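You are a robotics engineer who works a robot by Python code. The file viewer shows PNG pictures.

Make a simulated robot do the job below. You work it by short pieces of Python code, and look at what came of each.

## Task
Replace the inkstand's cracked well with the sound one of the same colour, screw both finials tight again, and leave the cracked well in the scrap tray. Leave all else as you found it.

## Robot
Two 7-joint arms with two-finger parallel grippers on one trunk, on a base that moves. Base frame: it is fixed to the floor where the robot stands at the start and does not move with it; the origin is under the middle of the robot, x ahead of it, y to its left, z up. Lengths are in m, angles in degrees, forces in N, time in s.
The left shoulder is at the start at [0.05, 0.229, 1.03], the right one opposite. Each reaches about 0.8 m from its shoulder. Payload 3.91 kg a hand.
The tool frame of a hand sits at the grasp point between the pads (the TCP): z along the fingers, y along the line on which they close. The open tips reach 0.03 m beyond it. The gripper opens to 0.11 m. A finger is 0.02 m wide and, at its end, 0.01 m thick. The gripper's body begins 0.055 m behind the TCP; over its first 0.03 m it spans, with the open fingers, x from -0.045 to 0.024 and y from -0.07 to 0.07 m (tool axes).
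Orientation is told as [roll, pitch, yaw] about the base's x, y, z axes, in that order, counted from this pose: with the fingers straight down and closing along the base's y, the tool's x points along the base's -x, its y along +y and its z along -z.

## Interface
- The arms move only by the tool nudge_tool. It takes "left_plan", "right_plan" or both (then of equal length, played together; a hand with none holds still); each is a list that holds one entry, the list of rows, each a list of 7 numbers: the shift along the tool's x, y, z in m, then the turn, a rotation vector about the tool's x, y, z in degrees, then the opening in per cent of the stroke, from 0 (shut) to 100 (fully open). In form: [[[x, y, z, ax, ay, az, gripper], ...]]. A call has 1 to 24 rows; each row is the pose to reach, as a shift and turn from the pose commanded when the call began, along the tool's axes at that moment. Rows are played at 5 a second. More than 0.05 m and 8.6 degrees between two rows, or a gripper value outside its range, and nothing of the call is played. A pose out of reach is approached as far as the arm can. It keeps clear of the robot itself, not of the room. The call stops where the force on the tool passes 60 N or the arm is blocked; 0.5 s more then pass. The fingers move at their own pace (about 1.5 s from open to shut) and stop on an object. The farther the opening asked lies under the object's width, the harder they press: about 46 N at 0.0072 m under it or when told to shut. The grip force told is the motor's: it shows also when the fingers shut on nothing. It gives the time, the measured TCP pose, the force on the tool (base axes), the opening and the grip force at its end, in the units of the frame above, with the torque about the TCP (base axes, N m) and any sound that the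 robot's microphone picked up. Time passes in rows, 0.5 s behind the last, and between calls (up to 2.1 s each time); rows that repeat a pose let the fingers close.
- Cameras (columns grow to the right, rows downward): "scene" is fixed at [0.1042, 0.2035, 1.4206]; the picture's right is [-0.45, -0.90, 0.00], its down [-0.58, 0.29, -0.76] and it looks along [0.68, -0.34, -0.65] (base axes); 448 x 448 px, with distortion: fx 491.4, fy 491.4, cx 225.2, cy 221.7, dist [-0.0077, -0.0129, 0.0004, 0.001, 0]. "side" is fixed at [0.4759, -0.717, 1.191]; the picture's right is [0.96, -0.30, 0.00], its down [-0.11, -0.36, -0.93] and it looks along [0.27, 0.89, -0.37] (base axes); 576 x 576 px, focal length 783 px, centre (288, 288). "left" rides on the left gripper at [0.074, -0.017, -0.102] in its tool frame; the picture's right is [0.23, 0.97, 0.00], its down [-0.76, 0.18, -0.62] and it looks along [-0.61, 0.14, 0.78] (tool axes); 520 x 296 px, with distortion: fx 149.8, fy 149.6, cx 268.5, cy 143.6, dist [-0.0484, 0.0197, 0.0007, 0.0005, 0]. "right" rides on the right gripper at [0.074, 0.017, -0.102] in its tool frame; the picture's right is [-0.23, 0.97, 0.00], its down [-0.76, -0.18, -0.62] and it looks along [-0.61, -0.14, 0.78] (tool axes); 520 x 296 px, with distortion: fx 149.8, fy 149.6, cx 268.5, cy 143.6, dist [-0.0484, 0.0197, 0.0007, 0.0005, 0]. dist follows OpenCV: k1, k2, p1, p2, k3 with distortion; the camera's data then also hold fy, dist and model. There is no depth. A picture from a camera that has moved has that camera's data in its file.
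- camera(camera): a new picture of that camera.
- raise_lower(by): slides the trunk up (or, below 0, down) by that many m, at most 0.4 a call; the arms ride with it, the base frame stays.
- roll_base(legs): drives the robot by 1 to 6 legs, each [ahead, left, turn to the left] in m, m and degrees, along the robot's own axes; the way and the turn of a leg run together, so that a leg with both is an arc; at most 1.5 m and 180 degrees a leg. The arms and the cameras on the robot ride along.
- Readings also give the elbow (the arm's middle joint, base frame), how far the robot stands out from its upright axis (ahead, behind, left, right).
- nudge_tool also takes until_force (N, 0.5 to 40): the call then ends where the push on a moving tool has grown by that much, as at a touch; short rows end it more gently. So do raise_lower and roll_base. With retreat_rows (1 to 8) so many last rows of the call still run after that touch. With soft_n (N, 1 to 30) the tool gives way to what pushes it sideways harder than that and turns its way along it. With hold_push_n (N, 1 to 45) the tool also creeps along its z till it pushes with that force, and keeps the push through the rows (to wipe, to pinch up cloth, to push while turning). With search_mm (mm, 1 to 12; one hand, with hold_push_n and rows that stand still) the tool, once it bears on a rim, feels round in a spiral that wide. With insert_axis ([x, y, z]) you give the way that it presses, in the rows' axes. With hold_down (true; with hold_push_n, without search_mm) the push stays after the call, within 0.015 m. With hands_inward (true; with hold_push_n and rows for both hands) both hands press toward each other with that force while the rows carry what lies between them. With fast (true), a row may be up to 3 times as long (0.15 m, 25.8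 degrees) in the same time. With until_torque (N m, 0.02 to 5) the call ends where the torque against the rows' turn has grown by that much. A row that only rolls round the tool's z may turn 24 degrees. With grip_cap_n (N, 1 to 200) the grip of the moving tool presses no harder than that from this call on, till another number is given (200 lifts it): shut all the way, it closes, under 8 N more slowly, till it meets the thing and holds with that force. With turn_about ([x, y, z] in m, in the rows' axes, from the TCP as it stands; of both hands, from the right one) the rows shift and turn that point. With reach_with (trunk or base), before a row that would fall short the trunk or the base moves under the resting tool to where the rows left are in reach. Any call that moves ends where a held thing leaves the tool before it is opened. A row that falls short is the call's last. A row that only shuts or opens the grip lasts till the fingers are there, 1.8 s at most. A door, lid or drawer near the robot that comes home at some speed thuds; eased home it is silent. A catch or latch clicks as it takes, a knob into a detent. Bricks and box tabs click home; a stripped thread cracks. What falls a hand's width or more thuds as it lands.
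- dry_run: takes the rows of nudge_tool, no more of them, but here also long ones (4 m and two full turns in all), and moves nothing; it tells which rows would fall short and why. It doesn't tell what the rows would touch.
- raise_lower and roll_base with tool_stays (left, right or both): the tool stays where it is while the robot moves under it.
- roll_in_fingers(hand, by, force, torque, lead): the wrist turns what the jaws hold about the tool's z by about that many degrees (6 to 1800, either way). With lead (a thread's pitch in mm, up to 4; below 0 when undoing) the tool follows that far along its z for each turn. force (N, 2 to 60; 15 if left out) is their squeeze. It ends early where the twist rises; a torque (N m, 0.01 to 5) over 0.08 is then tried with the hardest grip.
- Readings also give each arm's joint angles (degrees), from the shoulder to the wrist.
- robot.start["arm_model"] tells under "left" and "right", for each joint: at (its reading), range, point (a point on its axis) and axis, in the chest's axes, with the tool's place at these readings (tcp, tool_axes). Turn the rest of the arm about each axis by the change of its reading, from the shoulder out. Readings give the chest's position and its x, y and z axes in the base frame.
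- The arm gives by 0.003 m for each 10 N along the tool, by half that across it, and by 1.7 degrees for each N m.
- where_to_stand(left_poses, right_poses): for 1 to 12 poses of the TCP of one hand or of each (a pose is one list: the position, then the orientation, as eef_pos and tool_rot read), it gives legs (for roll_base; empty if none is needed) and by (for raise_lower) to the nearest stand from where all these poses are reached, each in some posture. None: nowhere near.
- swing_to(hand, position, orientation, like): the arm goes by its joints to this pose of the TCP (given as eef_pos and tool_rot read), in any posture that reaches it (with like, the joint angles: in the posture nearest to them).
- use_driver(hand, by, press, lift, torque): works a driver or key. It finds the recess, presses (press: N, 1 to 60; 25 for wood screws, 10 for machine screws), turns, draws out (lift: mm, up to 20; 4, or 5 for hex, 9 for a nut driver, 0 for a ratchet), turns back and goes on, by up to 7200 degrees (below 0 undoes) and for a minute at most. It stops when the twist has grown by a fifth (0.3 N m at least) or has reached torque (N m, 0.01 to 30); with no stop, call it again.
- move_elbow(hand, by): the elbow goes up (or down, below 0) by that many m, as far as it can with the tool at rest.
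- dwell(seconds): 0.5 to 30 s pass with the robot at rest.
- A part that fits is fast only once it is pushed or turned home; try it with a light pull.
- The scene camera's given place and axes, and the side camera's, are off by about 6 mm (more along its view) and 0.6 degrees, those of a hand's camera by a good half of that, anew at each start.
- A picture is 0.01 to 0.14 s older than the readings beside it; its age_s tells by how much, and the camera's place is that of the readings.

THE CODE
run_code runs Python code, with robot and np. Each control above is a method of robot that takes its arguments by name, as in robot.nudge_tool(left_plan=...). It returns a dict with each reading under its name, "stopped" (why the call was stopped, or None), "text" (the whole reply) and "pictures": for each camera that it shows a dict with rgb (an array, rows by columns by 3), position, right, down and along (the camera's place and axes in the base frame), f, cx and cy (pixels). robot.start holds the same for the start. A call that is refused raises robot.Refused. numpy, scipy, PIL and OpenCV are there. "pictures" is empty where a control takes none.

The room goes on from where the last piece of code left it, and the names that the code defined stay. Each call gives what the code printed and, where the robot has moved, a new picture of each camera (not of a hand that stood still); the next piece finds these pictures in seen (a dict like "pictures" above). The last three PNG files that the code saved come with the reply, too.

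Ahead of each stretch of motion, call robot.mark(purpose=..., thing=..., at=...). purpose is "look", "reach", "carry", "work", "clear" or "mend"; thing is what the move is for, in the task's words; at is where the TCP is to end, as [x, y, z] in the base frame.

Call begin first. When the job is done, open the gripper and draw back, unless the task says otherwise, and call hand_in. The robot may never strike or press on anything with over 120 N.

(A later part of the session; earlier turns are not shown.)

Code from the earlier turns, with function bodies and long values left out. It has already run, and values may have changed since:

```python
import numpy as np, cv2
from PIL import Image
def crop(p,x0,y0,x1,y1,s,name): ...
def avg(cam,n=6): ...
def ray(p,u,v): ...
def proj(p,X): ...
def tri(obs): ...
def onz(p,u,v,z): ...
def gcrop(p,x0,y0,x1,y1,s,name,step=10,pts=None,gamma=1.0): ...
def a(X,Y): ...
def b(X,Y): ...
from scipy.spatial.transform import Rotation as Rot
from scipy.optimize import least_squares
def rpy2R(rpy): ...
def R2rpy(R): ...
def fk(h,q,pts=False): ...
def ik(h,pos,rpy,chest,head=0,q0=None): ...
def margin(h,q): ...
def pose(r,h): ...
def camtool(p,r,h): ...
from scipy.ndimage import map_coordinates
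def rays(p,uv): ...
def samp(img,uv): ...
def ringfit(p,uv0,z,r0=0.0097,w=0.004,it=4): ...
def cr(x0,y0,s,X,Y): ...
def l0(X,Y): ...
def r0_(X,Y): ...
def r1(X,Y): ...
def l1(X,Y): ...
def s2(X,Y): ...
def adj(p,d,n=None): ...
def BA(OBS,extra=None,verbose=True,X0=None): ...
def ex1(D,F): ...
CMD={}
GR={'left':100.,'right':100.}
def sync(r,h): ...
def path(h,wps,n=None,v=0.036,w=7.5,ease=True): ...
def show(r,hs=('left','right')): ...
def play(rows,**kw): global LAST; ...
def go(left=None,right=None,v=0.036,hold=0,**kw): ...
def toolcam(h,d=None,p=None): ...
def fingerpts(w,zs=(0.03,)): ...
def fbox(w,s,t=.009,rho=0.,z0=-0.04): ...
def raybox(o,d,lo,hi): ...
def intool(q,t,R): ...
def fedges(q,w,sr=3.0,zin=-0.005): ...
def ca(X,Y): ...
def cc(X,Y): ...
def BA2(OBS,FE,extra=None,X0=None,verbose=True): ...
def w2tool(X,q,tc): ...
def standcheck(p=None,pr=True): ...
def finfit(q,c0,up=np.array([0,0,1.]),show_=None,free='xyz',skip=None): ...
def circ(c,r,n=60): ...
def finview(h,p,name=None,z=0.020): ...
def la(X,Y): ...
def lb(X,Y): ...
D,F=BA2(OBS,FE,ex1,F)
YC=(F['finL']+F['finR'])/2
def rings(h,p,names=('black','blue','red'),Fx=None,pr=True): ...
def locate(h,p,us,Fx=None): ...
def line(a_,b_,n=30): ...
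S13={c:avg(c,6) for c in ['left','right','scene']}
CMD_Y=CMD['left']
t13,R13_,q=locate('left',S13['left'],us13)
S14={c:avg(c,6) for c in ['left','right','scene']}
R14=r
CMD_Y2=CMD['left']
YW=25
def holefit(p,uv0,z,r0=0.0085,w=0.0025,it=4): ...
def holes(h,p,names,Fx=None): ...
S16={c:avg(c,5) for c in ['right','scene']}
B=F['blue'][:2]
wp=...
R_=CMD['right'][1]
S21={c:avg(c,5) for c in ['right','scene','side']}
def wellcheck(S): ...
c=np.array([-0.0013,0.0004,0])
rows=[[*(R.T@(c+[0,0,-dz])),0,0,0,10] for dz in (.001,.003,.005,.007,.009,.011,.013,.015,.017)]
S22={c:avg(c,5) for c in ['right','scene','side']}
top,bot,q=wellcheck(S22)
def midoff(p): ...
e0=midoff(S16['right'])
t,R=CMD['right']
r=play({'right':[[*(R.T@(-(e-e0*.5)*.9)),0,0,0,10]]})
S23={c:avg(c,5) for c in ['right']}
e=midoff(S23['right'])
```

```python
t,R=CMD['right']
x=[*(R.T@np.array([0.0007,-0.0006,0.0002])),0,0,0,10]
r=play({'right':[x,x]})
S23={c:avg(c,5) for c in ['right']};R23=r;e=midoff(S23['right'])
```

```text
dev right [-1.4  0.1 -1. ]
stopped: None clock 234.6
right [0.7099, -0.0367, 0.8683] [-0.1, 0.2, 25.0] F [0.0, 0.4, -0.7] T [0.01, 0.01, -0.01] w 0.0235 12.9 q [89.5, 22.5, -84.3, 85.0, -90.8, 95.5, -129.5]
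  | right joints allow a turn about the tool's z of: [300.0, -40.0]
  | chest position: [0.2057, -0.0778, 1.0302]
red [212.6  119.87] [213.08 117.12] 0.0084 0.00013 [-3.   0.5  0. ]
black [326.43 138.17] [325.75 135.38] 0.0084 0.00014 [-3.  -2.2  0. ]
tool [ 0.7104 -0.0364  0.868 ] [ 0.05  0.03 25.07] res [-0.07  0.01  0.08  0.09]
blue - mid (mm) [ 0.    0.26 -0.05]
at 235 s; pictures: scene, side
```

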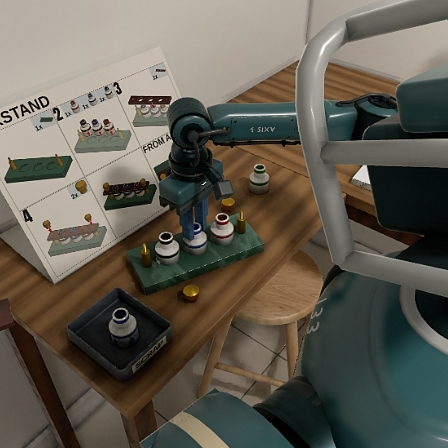

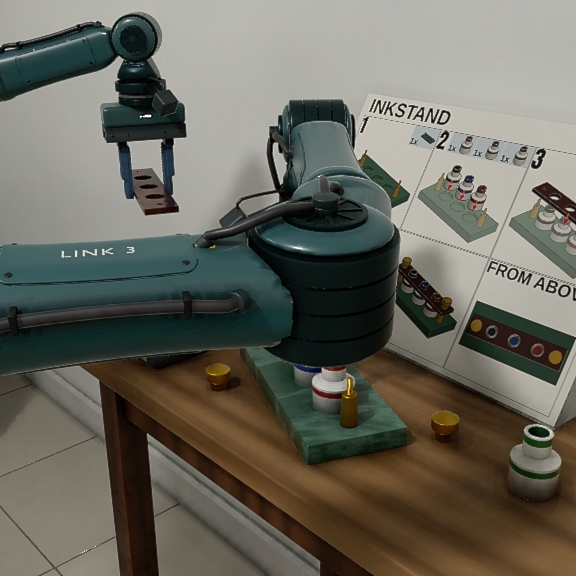

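```python
GR['right']=21.
robot.mark(purpose='clear',thing='sound blue well',at=[0.79,-0.205,0.92])
r=play({'right':[[0,0,0,0,0,0,35]]},grip_cap_n=200)
t,R=CMD['right'];CMD['left']=(np.array([0.60,0.385,0.925]),CMD_Y2[1])
wr=[(t+[0,0,.028],None,35),([0.73,-0.08,0.918],27,36),([0.79,-0.205,0.92],30,36)]
ty=CMD_Y2[0]
wl=[([0.665,0.17,0.925],None,None),([ty[0]-.003,ty[1]+.025,0.912],None,None),(ty+[0,0,.008],None,None),(ty,None,None)]
rl=path('left',wl,n=16);rr=path('right',wr,n=10);rr+=[rr[-1]]*6
robot.mark(purpose='carry',thing='yoke',at=ty.tolist())
r=play({'left':rl,'right':rr})
S24={c:avg(c,6) for c in ['left','right','scene']};R24=r
print(R14['left_eef_pos'],R14['left_tool_rot'],R14['left_joint angles'])
def pair(A,B,box,s,name,**k):
    ims=[gcrop(p_,*box,s,None,gamma=.7,**k) for p_ in(A,B)];im=Image.new('RGB',(ims[0].width*2+5,ims[0].height));[im.paste(x,((ims[0].width+5)*i,0)) for i,x in enumerate(ims)];im.save(name)
pair(S14['left'],S24['left'],(210,0,345,175),5,'a.png')
pair(S14['scene'],S24['scene'],(120,180,270,300),4.7,'b.png')
```

```text
dev right [-1.1 -0.1 -1. ]
stopped: None clock 235.2
right [0.7102, -0.0369, 0.8683] [0.0, 0.2, 25.0] F [0.0, -0.9, 0.5] T [0.0, 0.0, -0.03] w 0.0382 0.2 q [89.5, 22.5, -84.3, 84.9, -90.8, 95.5, -129.6]
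  | right joints allow a turn about the tool's z of: [300.0, -40.0]
  | chest position: [0.2058, -0.0778, 1.0302]
dev left [ 3.2 -0.6  0.6]
dev right [-1.8  0.6 -1.2]
stopped: None clock 238.9
left [0.7134, -0.0387, 0.8876] [-0.2, -0.2, 91.0] F [-0.3, 0.0, -2.0] T [-0.03, 0.01, 0.0] w 0.0447 26.8 q [91.7, -4.5, -82.8, 60.6, 87.7, -97.0, 143.0]
right [0.7882, -0.2044, 0.9188] [0.0, -0.1, 30.1] F [0.0, 0.2, -0.1] T [0.0, 0.0, -0.02] w 0.0382 0.1 q [93.4, 41.7, -80.9, 79.7, -89.6, 101.6, -158.7]
  | left joints allow a turn about the tool's z of: [310.0, -30.0]
  | right joints allow a turn about the tool's z of: [330.0, -10.0]
  | chest position: [0.2064, -0.0785, 1.0301]
[0.7109, -0.0394, 0.8869] [0.1, 0.0, 91.1] [89.8, -4.4, -79.7, 61.5, 84.9, -98.9, 143.5]
at 239 s; pictures: scene, right, left, side, a.png, b.png
```

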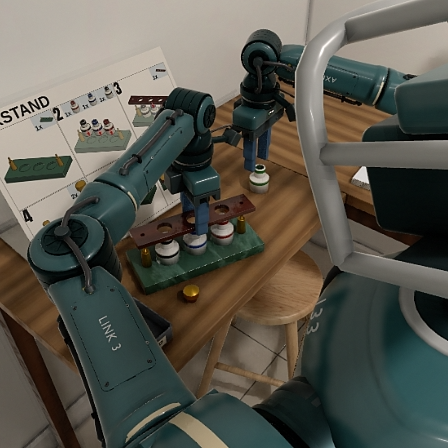

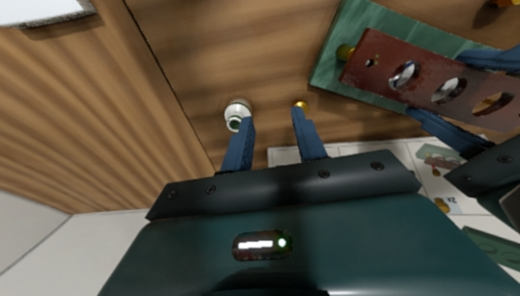

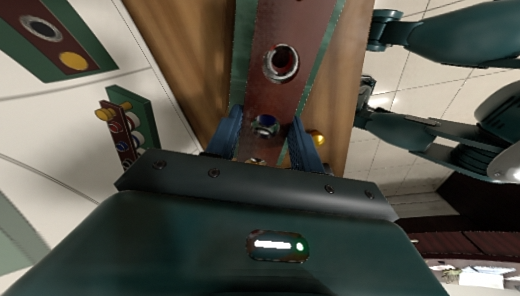

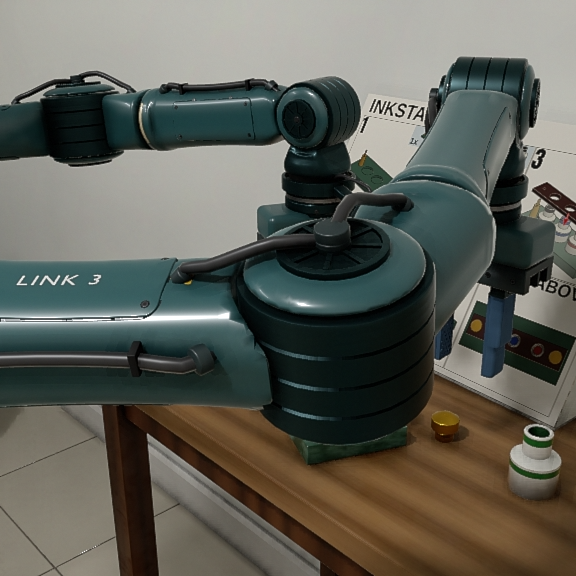

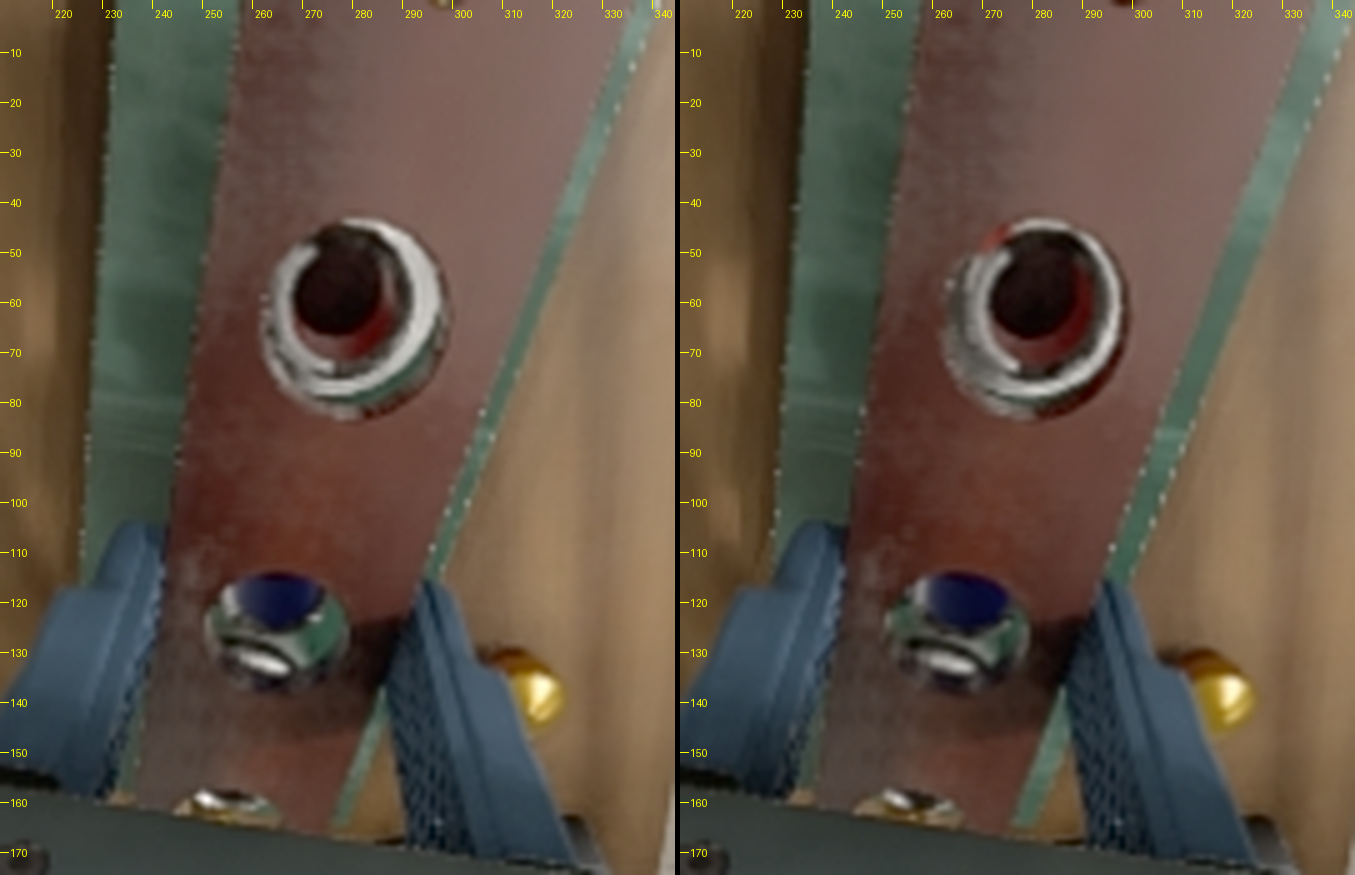

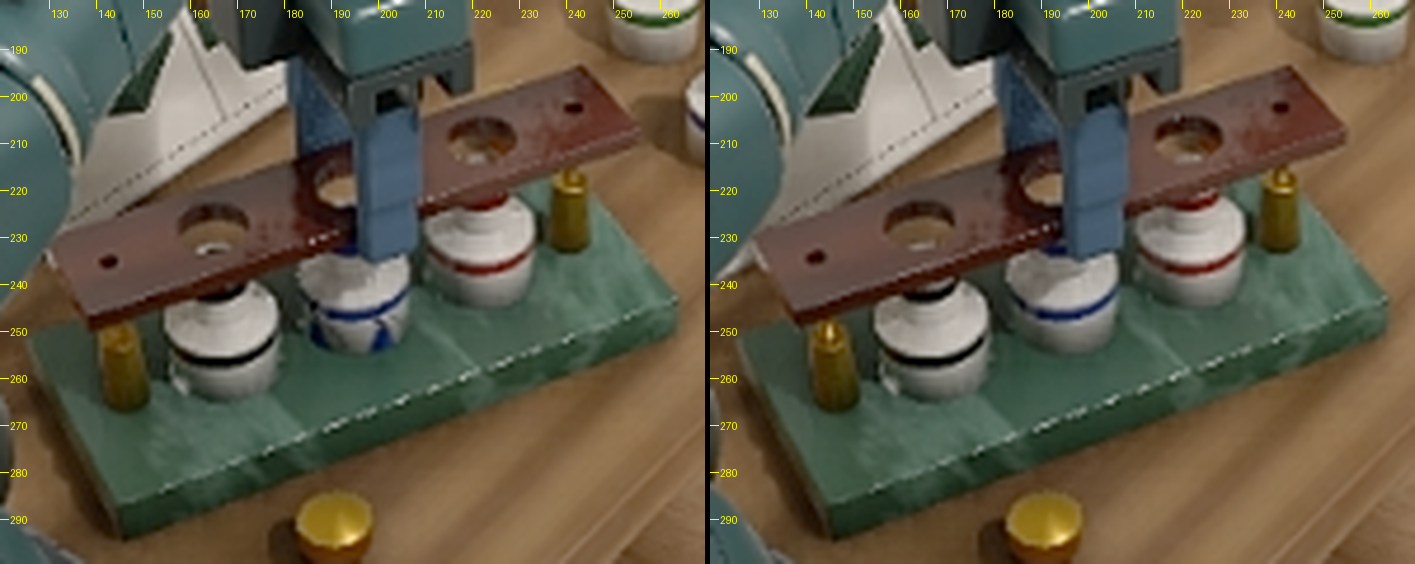

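```python
from scipy.ndimage import gaussian_filter,binary_erosion
def hp(p):
    g=np.log(p['rgb'].astype(float)+12);return gaussian_filter(g,(.8,.8,0))-gaussian_filter(g,(3,3,0))
AX=(F['finL']-F['finR']);AX[2]=0;AX/=np.linalg.norm(AX);NX=np.array([AX[1],-AX[0],0]);C0=np.r_[YC[:2],0]
def camfromtool(h,p,t,R):
    tc=toolcam(h,D[h],p);q=dict(tc);q['position']=t+R@tc['position']
    for k in('right','down','along'): q[k]=R@tc[k]
    return q
H_,W_=296,520;UU,VV=np.meshgrid(np.arange(W_),np.arange(H_))
def selfmask(p):
    m=np.zeros((H_,W_),np.uint8)
    cv2.fillPoly(m,[np.array([[255,-5],[336,-5],[294,113],[300,118],[314,133],[328,175],[400,185],[520,296],[0,296],[110,180],[148,145],[201,152],[220,114],[228,112],[234,101],[242,102]])],1)
    return cv2.dilate(m,np.ones((7,7),np.uint8))>0
def align(pref,tr,Rr,pcur,t0,R0_,use=('base','table'),pr=True):
    qr=camfromtool('left',pref,tr,Rr);uv=np.c_[UU.ravel(),VV.ravel()].astype(float);d=rays(qr,uv);o=qr['position']
    sm=selfmask(pref);ok=~sm.ravel()&(uv[:,1]<170)&(uv[:,1]>3)&(uv[:,0]>3)&(d[:,2]<-.2)
    X=o+d*((.8013-o[2])/d[:,2])[:,None];s_=(X-C0)@AX;n_=(X-C0)@NX
    mb=ok&(np.abs(s_)<.118)&(np.abs(n_)<.0535)
    Xt=o+d*((.780-o[2])/d[:,2])[:,None]
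    edge=(Xt[:,0]-.475)*.91+(Xt[:,1]-.174)*.416
    mt=ok&(np.abs(n_)>.06)&(edge>-.012)&(edge<.30)&(Xt[:,1]<.0)
    Xs=np.vstack([X[mb]]+([Xt[mt]] if 'table' in use else []));U0=np.vstack([uv[mb]]+([uv[mt]] if 'table' in use else []))
    Hr,Hc=hp(pref),hp(pcur);vr=Hr[U0[:,1].astype(int),U0[:,0].astype(int)]
    def P(x): return t0+x[:3]*1e-3,Rot.from_rotvec(x[3:]*2e-3).as_matrix()@R0_
    u=proj(camfromtool('left',pcur,*P(np.zeros(6))),Xs);k=(u[:,0]>3)&(u[:,1]>3)&(u[:,0]<515)&(u[:,1]<290);ui=np.clip(u.round().astype(int),0,[519,295]);k&=~sm[ui[:,1],ui[:,0]]
    Xs,vr=Xs[k],vr[k]
    def f(x):
        u=proj(camfromtool('left',pcur,*P(x)),Xs)
        v=np.stack([map_coordinates(Hc[...,c],[u[:,1],u[:,0]],order=1,mode='nearest') for c in range(3)],1)
        return np.r_[((v-vr)/.06).ravel(),x[3:]*1.,x[:3]*.2]
    s=least_squares(f,np.zeros(6),loss='soft_l1',f_scale=.5,jac=lambda x:np.stack([(f(x+.1*e)-f(x-.1*e))/.2 for e in np.eye(6)],1))
    t,R=P(s.x)
    if pr: print(len(Xs),'pose',t.round(4),R2rpy(R).round(2),'rms',np.sqrt((s.fun**2).mean()).round(3))
    return t,R
def yokeoff(t,R,ref=None):
    tr,Rr=ref or (t13,R13_);out=[]
    for k in('finL','finR'):
        P=np.r_[F[k][:2],.838];out.append((t+R@(Rr.T@(P-tr))-P)*1000)
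    print('  hole offsets L,R (mm)',np.round(out,2).tolist());return np.array(out)
for use in [('base',),('base','table')]:
    print(use)
    A14=align(S13['left'],t13,R13_,S14['left'],t13+[0,0,.028],R13_,use);yokeoff(*A14)
    A24=align(S13['left'],t13,R13_,S24['left'],t13+[0.002,0,.028],R13_,use);yokeoff(*A24)
    A24b=align(S14['left'],*A14,S24['left'],A14[0]+[.002,0,0],A14[1],use);yokeoff(*A24b)
for S in(S14,S24):
    q=camfromtool('left',S['left'],*(A14 if S is S14 else A24));u=holefit(q,proj(q,F['red'])[0],F['red'][2]);print(u,((onz(q,*u[0],F['red'][2])-F['red'])*1000).round(2))
q=camfromtool('left',S13['left'],t13,R13_);u=holefit(q,proj(q,F['red'])[0],F['red'][2]);print(u,((onz(q,*u[0],F['red'][2])-F['red'])*1000).round(2))
```

```text
('base',)
2735 pose [ 0.7104 -0.039   0.8867] [ 5.000e-02 -4.100e-01  9.095e+01] rms 0.695
  hole offsets L,R (mm) [[0.5, -1.09, 28.61], [0.0, -1.09, 26.93]]
2766 pose [ 0.717  -0.0371  0.8854] [ 2.14 -0.2  90.89] rms 0.76
  hole offsets L,R (mm) [[6.45, 0.73, 26.99], [5.74, 0.72, 25.97]]
2094 pose [ 0.7131 -0.0385  0.8862] [-0.17 -0.34 91.  ] rms 0.487
  hole offsets L,R (mm) [[3.2, -0.53, 28.01], [2.85, -0.53, 26.56]]
('base', 'table')
21570 pose [ 0.7095 -0.039   0.8877] [-0.22 -0.23 91.17] rms 1.445
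  hole offsets L,R (mm) [[-0.65, -1.13, 29.33], [-0.41, -1.12, 28.25]]
21601 pose [ 0.7125 -0.0384  0.8872] [-0.35 -0.48 91.06] rms 1.473
  hole offsets L,R (mm) [[2.63, -0.38, 29.31], [2.48, -0.38, 27.38]]
17511 pose [ 0.7126 -0.0384  0.8873] [-0.32 -0.54 91.05] rms 0.432
  hole offsets L,R (mm) [[2.67, -0.36, 29.5], [2.5, -0.35, 27.38]]
(array([279.99682103,  60.83536308]), np.float64(0.010483299265019673), 0.0005816974672050524) [-1.59 -0.59  0.  ]
(array([283.3780253 ,  61.37823586]), np.float64(0.010466526831691882), 0.0007172578623609943) [-1.37 -0.17  0.  ]
(array([280.5058379 ,  67.27387931]), np.float64(0.008828202701869842), 8.042540259874962e-05) [0.35 0.24 0.  ]
at 239 s; pictures: none, as the robot has not moved
```

```python
def baseedges(p,t,R,pr=True):
    q=camfromtool('left',p,t,R);im=p['rgb'].astype(float);g=(im[...,0]-im[...,1])/(im.sum(2)+20);sm=selfmask(p);res={}
    for side in(1,-1):
        o=[]
        for s_ in np.linspace(-.092,.03,60):
            ns=np.linspace(.0455,.0555,41);P=C0+[0,0,.8013]+AX*s_+NX*side*ns[:,None];u=proj(q,P)
            if u.min()<2 or sm[u[:,1].round().astype(int).clip(0,295),u[:,0].round().astype(int).clip(0,519)].any(): continue
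            v=samp(g,u);gr=np.gradient(v);wv=np.clip(gr-gr.max()*.5,0,None)
            if v[-1]-v[0]>.04: o.append((s_,side*(wv@ns)/wv.sum()))
        o=np.array(o)
        if len(o)>5:
            c=np.polyfit(o[:,0],o[:,1],1);res[side]=c
            if pr: print('   side',side,len(o),'off at 0: %.2f mm, slope %.2f deg, sd %.2f'%(c[1]*1000,np.degrees(c[0]),np.std(np.polyval(c,o[:,0])-o[:,1])*1000))
    return res
baseedges(S13['left'],t13,R13_);print();baseedges(S24['left'],*A24)
t,R=CMD['left'];c=np.array([-0.0025,0.0005,0])
Rt=Rot.from_rotvec([-0.15,0,0.05],degrees=True).as_matrix()@R
r=go(left=[(t+c+[0,0,-.003],Rt,None),(t+c+[0,0,-.008],Rt,None)],v=.004)
S25={c_:avg(c_,6) for c_ in ['left','right','scene']};R25=r
A25=align(S13['left'],t13,R13_,S25['left'],t13+[0,0,.02],R13_,('base','table'));yokeoff(*A25)
A25b=align(S14['left'],*A14,S25['left'],t13+[0,0,.02],R13_,('base','table'));yokeoff(*A25b)
baseedges(S25['left'],*A25)
pair(S13['left'],S25['left'],(210,0,345,175),5,'a.png')
gcrop(S25['right'],300,0,520,140,5,'b.png',gamma=.7)
```

```text
side 1 44 off at 0: 51.02 mm, slope -0.31 deg, sd 0.18
   side -1 44 off at 0: -48.41 mm, slope 0.32 deg, sd 0.17

   side 1 45 off at 0: 51.42 mm, slope -0.18 deg, sd 0.18
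   side -1 40 off at 0: -48.59 mm, slope 0.15 deg, sd 0.21
dev left [1.2 0.2 1.1]
stopped: None clock 239.7
left [0.7089, -0.0374, 0.8801] [-0.2, -0.2, 91.0] F [-1.0, -0.5, -0.3] T [-0.03, 0.0, -0.02] w 0.0447 27.0 q [91.0, -3.7, -83.1, 62.3, 87.3, -96.5, 143.8]
  | left joints allow a turn about the tool's z of: [310.0, -30.0]
  | chest position: [0.2066, -0.0785, 1.0299]
21961 pose [ 0.7093 -0.037   0.8798] [-0.49 -0.33 91.17] rms 1.413
  hole offsets L,R (mm) [[-0.78, 0.92, 21.58], [-0.57, 0.92, 20.18]]
17409 pose [ 0.7098 -0.0377  0.8803] [-0.25 -0.63 91.25] rms 0.742
  hole offsets L,R (mm) [[-0.49, 0.36, 22.63], [0.01, 0.39, 20.21]]
   side 1 44 off at 0: 51.05 mm, slope -0.33 deg, sd 0.18
   side -1 23 off at 0: -48.37 mm, slope 0.28 deg, sd 0.15
at 240 s; pictures: scene, left, side, a.png, b.png
```

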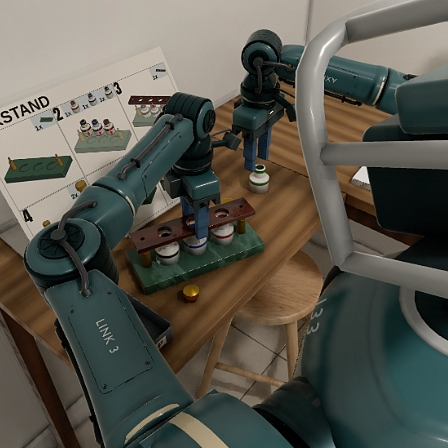

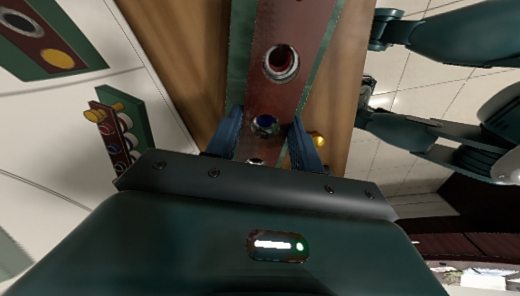

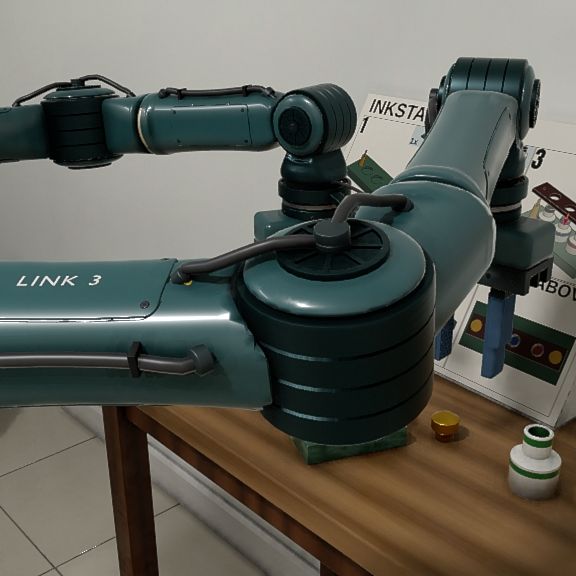

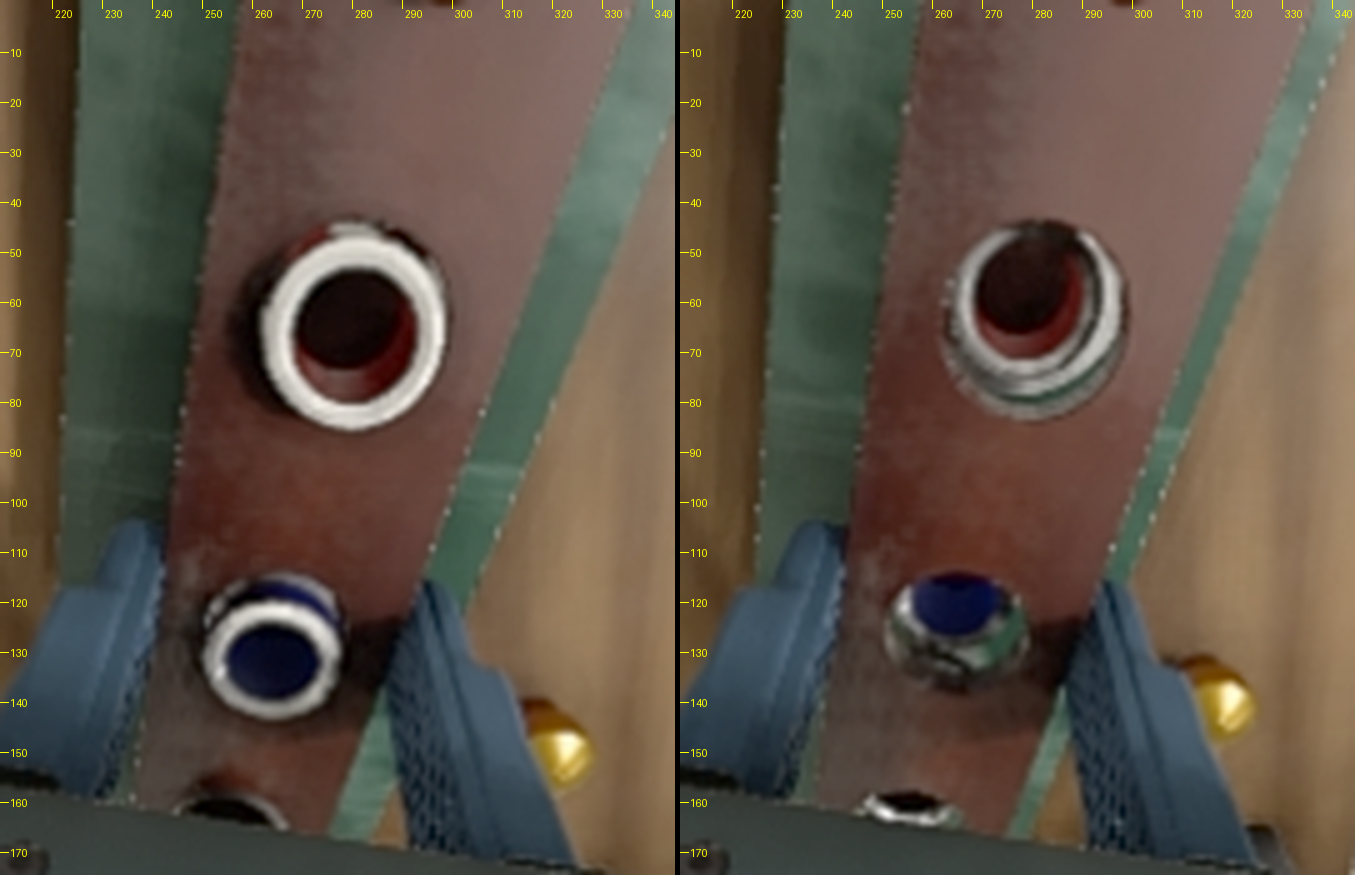

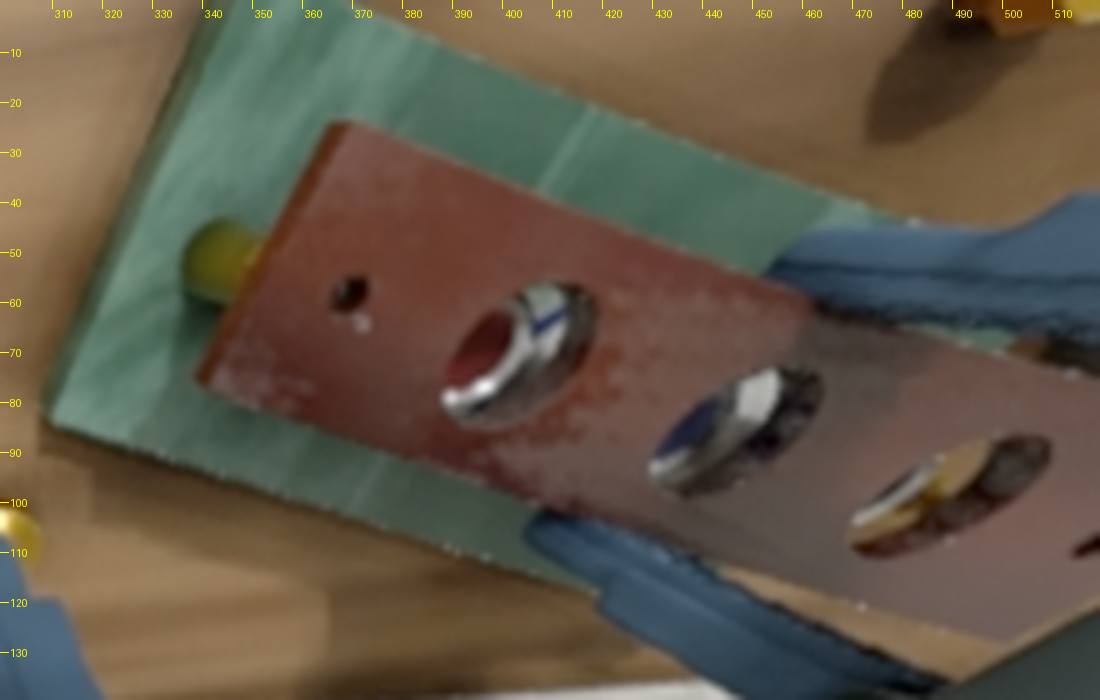

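```python
t,R=CMD['left'];c=np.array([0.0003,-0.0005,0])
robot.mark(purpose='carry',thing='yoke',at=CMD_Y[0].tolist())
rows=[[*(R.T@(c+[0,0,-dz])),0,0,0,30] for dz in (.001,.003,.005,.007,.010,.013,.016,.019,.021,.023,.025,.027)]
r=play({'left':rows},until_force=5)
S26={c_:avg(c_,6) for c_ in ['left','right','scene']};R26=r
A26=align(S13['left'],t13,R13_,S26['left'],t13+[0,0,r['left_eef_pos'][2]-.8603],R13_,('base','table'));yokeoff(*A26)
pair(S13['left'],S26['left'],(210,0,345,175),5,'a.png')
pair(S13['scene'],S26['scene'],(120,180,270,300),4.7,'b.png')
```

```text
resync left [ 1.8  1.4 27.4]
stopped: stopped in row 5 (left hand): the force on the tool changed by as much as was asked; the commanded pose now lies on the row's line, as far along as the tool got clock 241.2
left [0.7098, -0.0367, 0.8794] [-0.4, 0.1, 90.9] F [0.0, -0.2, 0.8] T [0.0, -0.01, 0.01] w 0.0447 26.4 q [90.5, -3.3, -82.9, 62.8, 86.9, -96.2, 143.8]
  | left joints allow a turn about the tool's z of: [310.0, -30.0]
  | chest position: [0.2065, -0.0785, 1.0298]
  | stopped in row 5 (left hand): the force on the tool changed by as much as was asked; the commanded pose now lies on the row's line, as far along as the tool got
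22019 pose [ 0.7089 -0.0363  0.8766] [-0.67 -0.1  91.26] rms 1.411
  hole offsets L,R (mm) [[-1.25, 1.49, 18.07], [-0.72, 1.51, 17.42]]
at 241 s; pictures: scene, side, a.png, b.png
```

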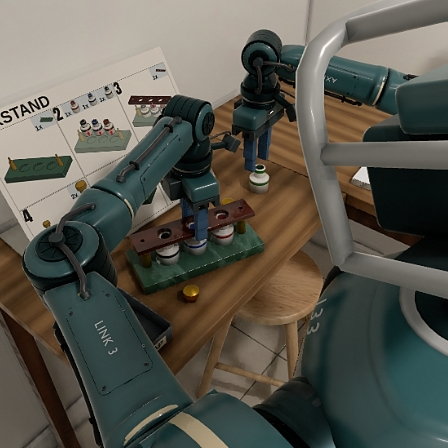

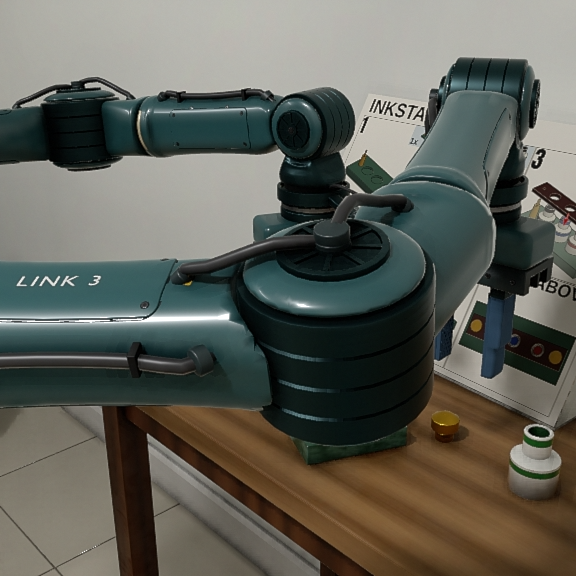

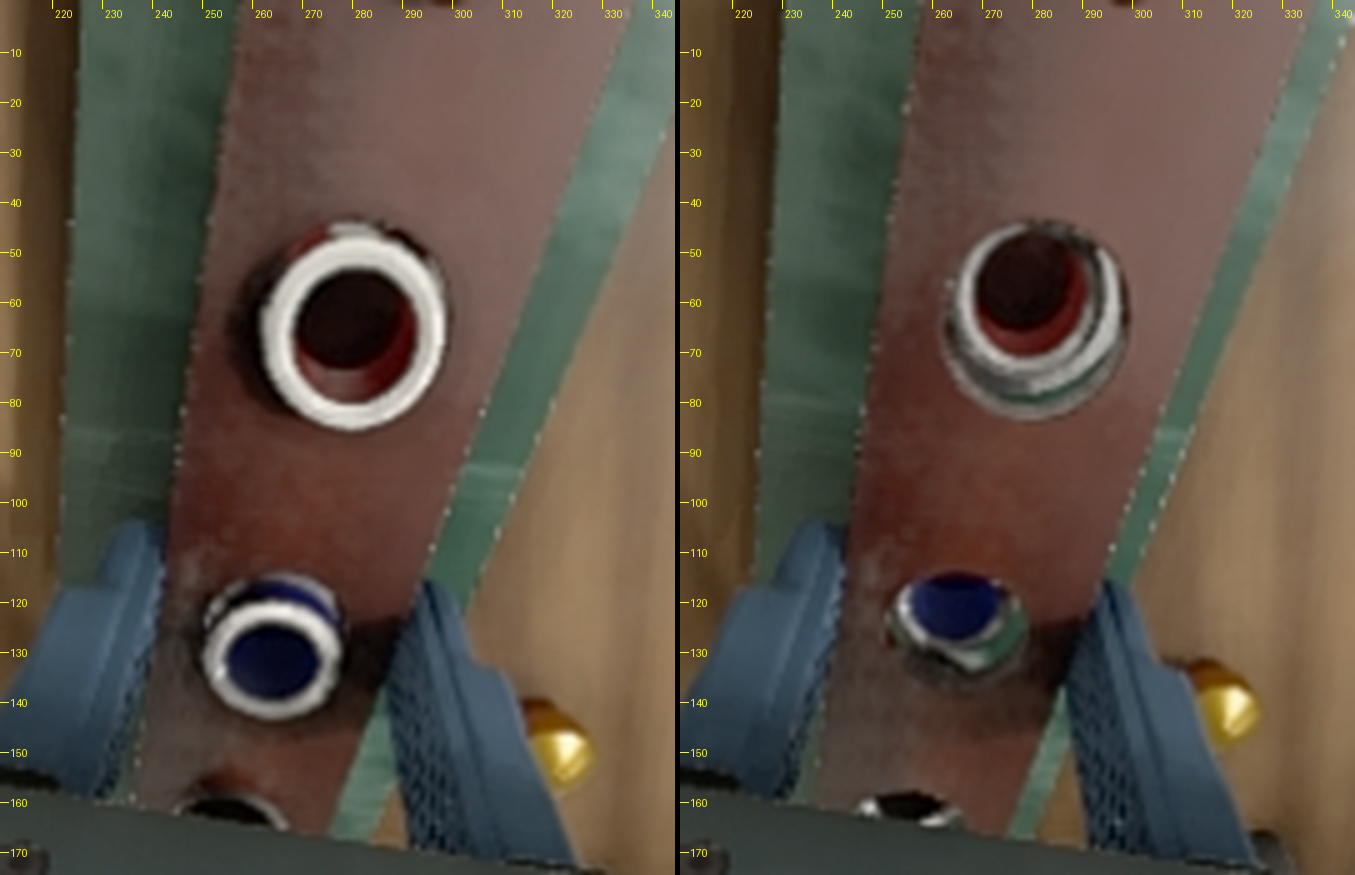

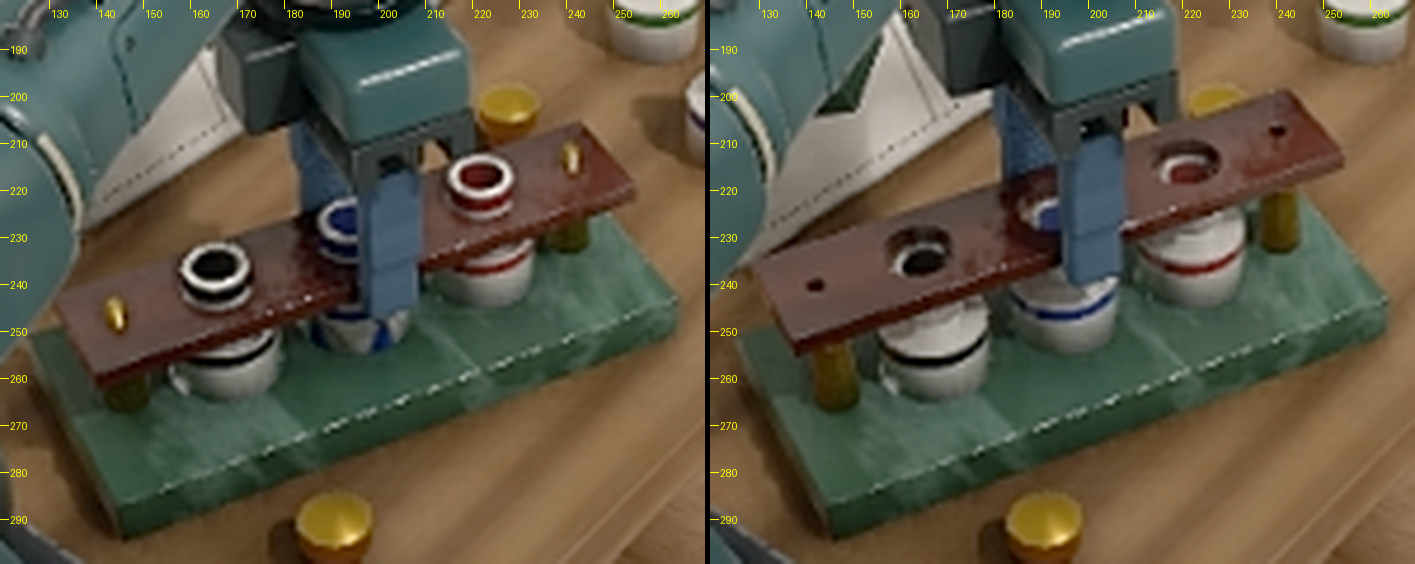

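```python
def arcfit(tc,c,r0,a0,a1,w=.002,fixr=True,ch=1):
    g=tc['rgb'].astype(float)[...,ch];th=np.radians(np.linspace(a0,a1,40));c=np.array(c,float)
    for k in range(4):
        rs=np.linspace(r0-w,r0+w,41);E=np.stack([np.cos(th),np.sin(th),0*th],1)
        v=samp(g,proj(tc,(c+rs[None,:,None]*E[:,None,:]).reshape(-1,3))).reshape(len(th),-1);gr=np.gradient(v,axis=1)
        wv=np.clip(gr-gr.max(1,keepdims=True)*.6,0,None);rr=(wv*rs).sum(1)/np.maximum(wv.sum(1),1e-9)
        s=least_squares(lambda x:(E[:,:2]@x+r0-rr)*1000,[0,0],loss='soft_l1',f_scale=.15,x_scale=1e-3)
        pts=proj(tc,c+rr[:,None]*E);c=c+[*s.x,0]
    return c,float(np.std(s.fun)),pts
tc13=toolcam('left',D['left'],S13['left']);z13=t13[2]-.8517
u=holefit(tc13,(280.5,67.3),z13);cr13=onz(tc13,*u[0],z13);rin=u[1];u=holefit(tc13,(264.2,132),z13);cb13=onz(tc13,*u[0],z13);print(cr13.round(4),rin,cb13.round(4),u[1])
def ringoff(p,dz,name=None):
    tc=toolcam('left',D['left'],p)
    c1,e1,p1=arcfit(tc,cr13+[0,0,dz],rin,100,285);c2,e2,p2=arcfit(tc,cb13+[0,0,dz],rin,105,255)
    print('red',((c1-cr13)*1000).round(2),round(e1,2),'blue',((c2-cb13)*1000).round(2),round(e2,2))
    if name: gcrop(p,240,35,310,145,10,name,pts=np.vstack([p1,p2]),gamma=.7)
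    return c1-cr13,c2-cb13
ringoff(S25['left'],.021);ringoff(S26['left'],.0177,'a.png');ringoff(S26['left'],.019)
print(CMD['left'][1].round(2))
```

```text
[ 0.0534 -0.0007  0.0072] 0.008824905736339208 [-0.0015 -0.0007  0.0072] 0.008879232242961652
red [ 1.22 -0.26 21.  ] 0.09 blue [ 0.93 -0.57 21.  ] 0.14
red [ 2.35 -0.45 17.7 ] 0.08 blue [ 2.06 -0.77 17.7 ] 0.17
red [ 2.07 -0.35 19.  ] 0.08 blue [ 1.21 -0.65 19.  ] 0.17
[[ 0.02 -1.    0.01]
 [-1.   -0.02 -0.  ]
 [ 0.   -0.01 -1.  ]]
at 241 s; pictures: a.png
```

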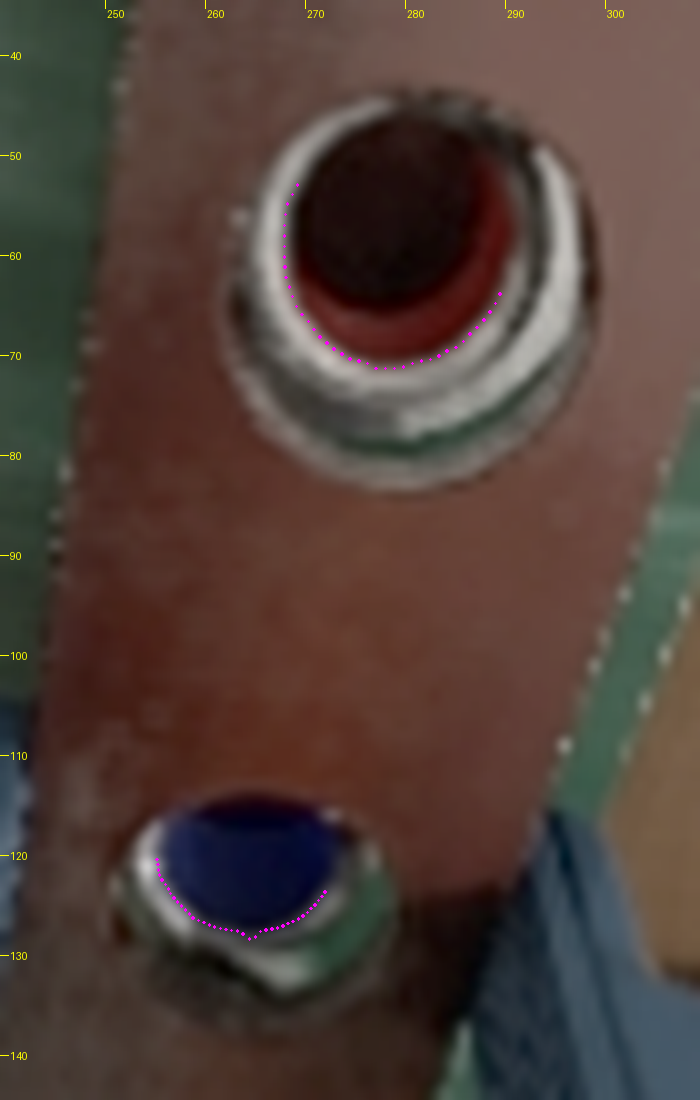

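```python
robot.mark(purpose='mend',thing='yoke',at=(CMD['left'][0]+[0.0005,-0.0022,0]).tolist())
x=[0.0022,-0.0005,-0.0003,0,0,0,30]
r=play({'left':[x,x]})
S27={c_:avg(c_,6) for c_ in ['left']};R27=r
A27=align(S26['left'],*A26,S27['left'],A26[0]+[.0005,-.002,0],A26[1],('base','table'));o=yokeoff(*A27)
ringoff(S27['left'],o[:,2].mean()/1000,'a.png')
```

```text
dev left [-0.   0.4 -3.4]
stopped: None clock 241.7
left [0.7103, -0.0385, 0.8763] [-0.2, 0.0, 91.0] F [0.1, 0.9, 0.2] T [0.07, 0.01, -0.01] w 0.0447 27.1 q [90.5, -4.0, -83.0, 61.9, 86.9, -96.3, 143.6]
  | left joints allow a turn about the tool's z of: [310.0, -30.0]
  | chest position: [0.2065, -0.0786, 1.0299]
19221 pose [ 0.7102 -0.0375  0.8772] [-0.35 -0.15 91.06] rms 0.388
  hole offsets L,R (mm) [[0.29, 0.37, 18.67], [0.14, 0.36, 17.85]]
red [-0.5   0.3  18.26] 0.1 blue [-0.85  0.1  18.26] 0.37
at 242 s; pictures: scene, side, a.png
```

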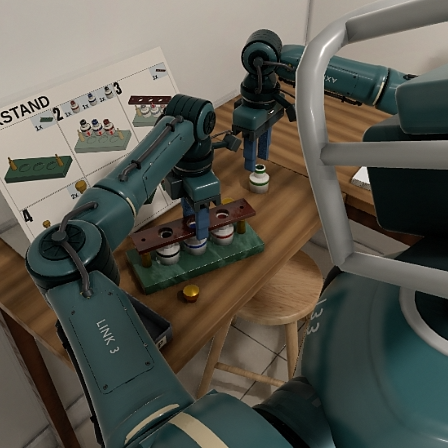

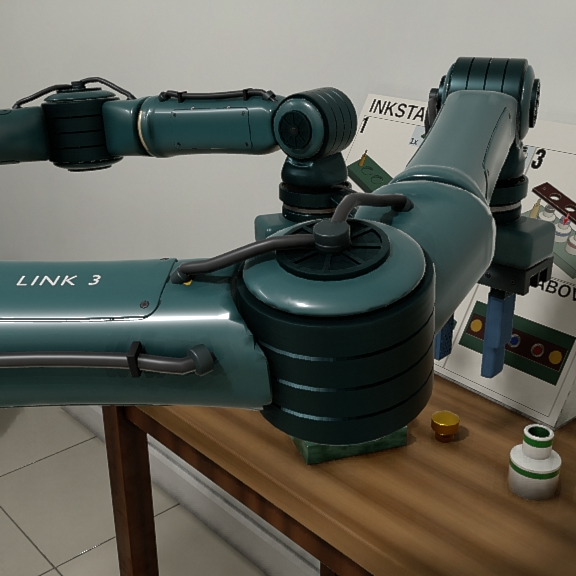

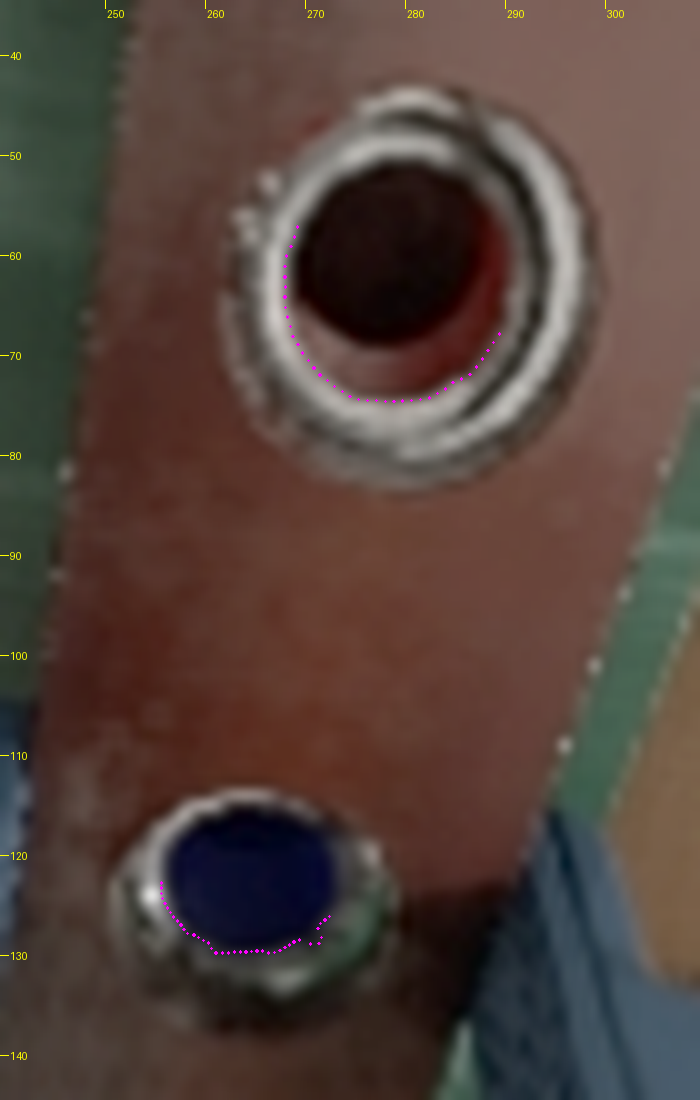

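```python
t,R=CMD['left']
robot.mark(purpose='carry',thing='yoke',at=CMD_Y[0].tolist())
rows=[[*(R.T@np.array([0,0,-dz])),0,0,0,30] for dz in (.001,.002,.004,.007,.010,.013,.016,.018,.020,.022,.024)]
r=play({'left':rows},until_force=6)
S28={c_:avg(c_,6) for c_ in ['left','right','scene']};R28=r
A28=align(S13['left'],t13,R13_,S28['left'],t13+[0,0,r['left_eef_pos'][2]-.8603],R13_,('base','table'));yokeoff(*A28)
pair(S13['left'],S28['left'],(210,0,345,175),5,'a.png')
pair(S13['scene'],S28['scene'],(120,180,270,300),4.7,'b.png')
```

```text
resync left [-1.4  1.4 21.1]
stopped: stopped in row 5 (left hand): the force on the tool changed by as much as was asked; the commanded pose now lies on the row's line, as far along as the tool got clock 243.2
left [0.7089, -0.0375, 0.8768] [-0.6, -0.2, 90.9] F [0.6, -1.4, -0.5] T [-0.01, 0.02, 0.04] w 0.0447 26.7 q [90.4, -3.7, -83.0, 62.6, 86.5, -96.2, 144.1]
  | left joints allow a turn about the tool's z of: [310.0, -30.0]
  | chest position: [0.2066, -0.0785, 1.0298]
  | stopped in row 5 (left hand): the force on the tool changed by as much as was asked; the commanded pose now lies on the row's line, as far along as the tool got
22171 pose [ 0.7095 -0.0374  0.8759] [-0.69 -0.44 91.18] rms 1.416
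  hole offsets L,R (mm) [[-0.48, 0.58, 17.89], [-0.21, 0.59, 16.1]]
at 243 s; pictures: scene, side, a.png, b.png
```

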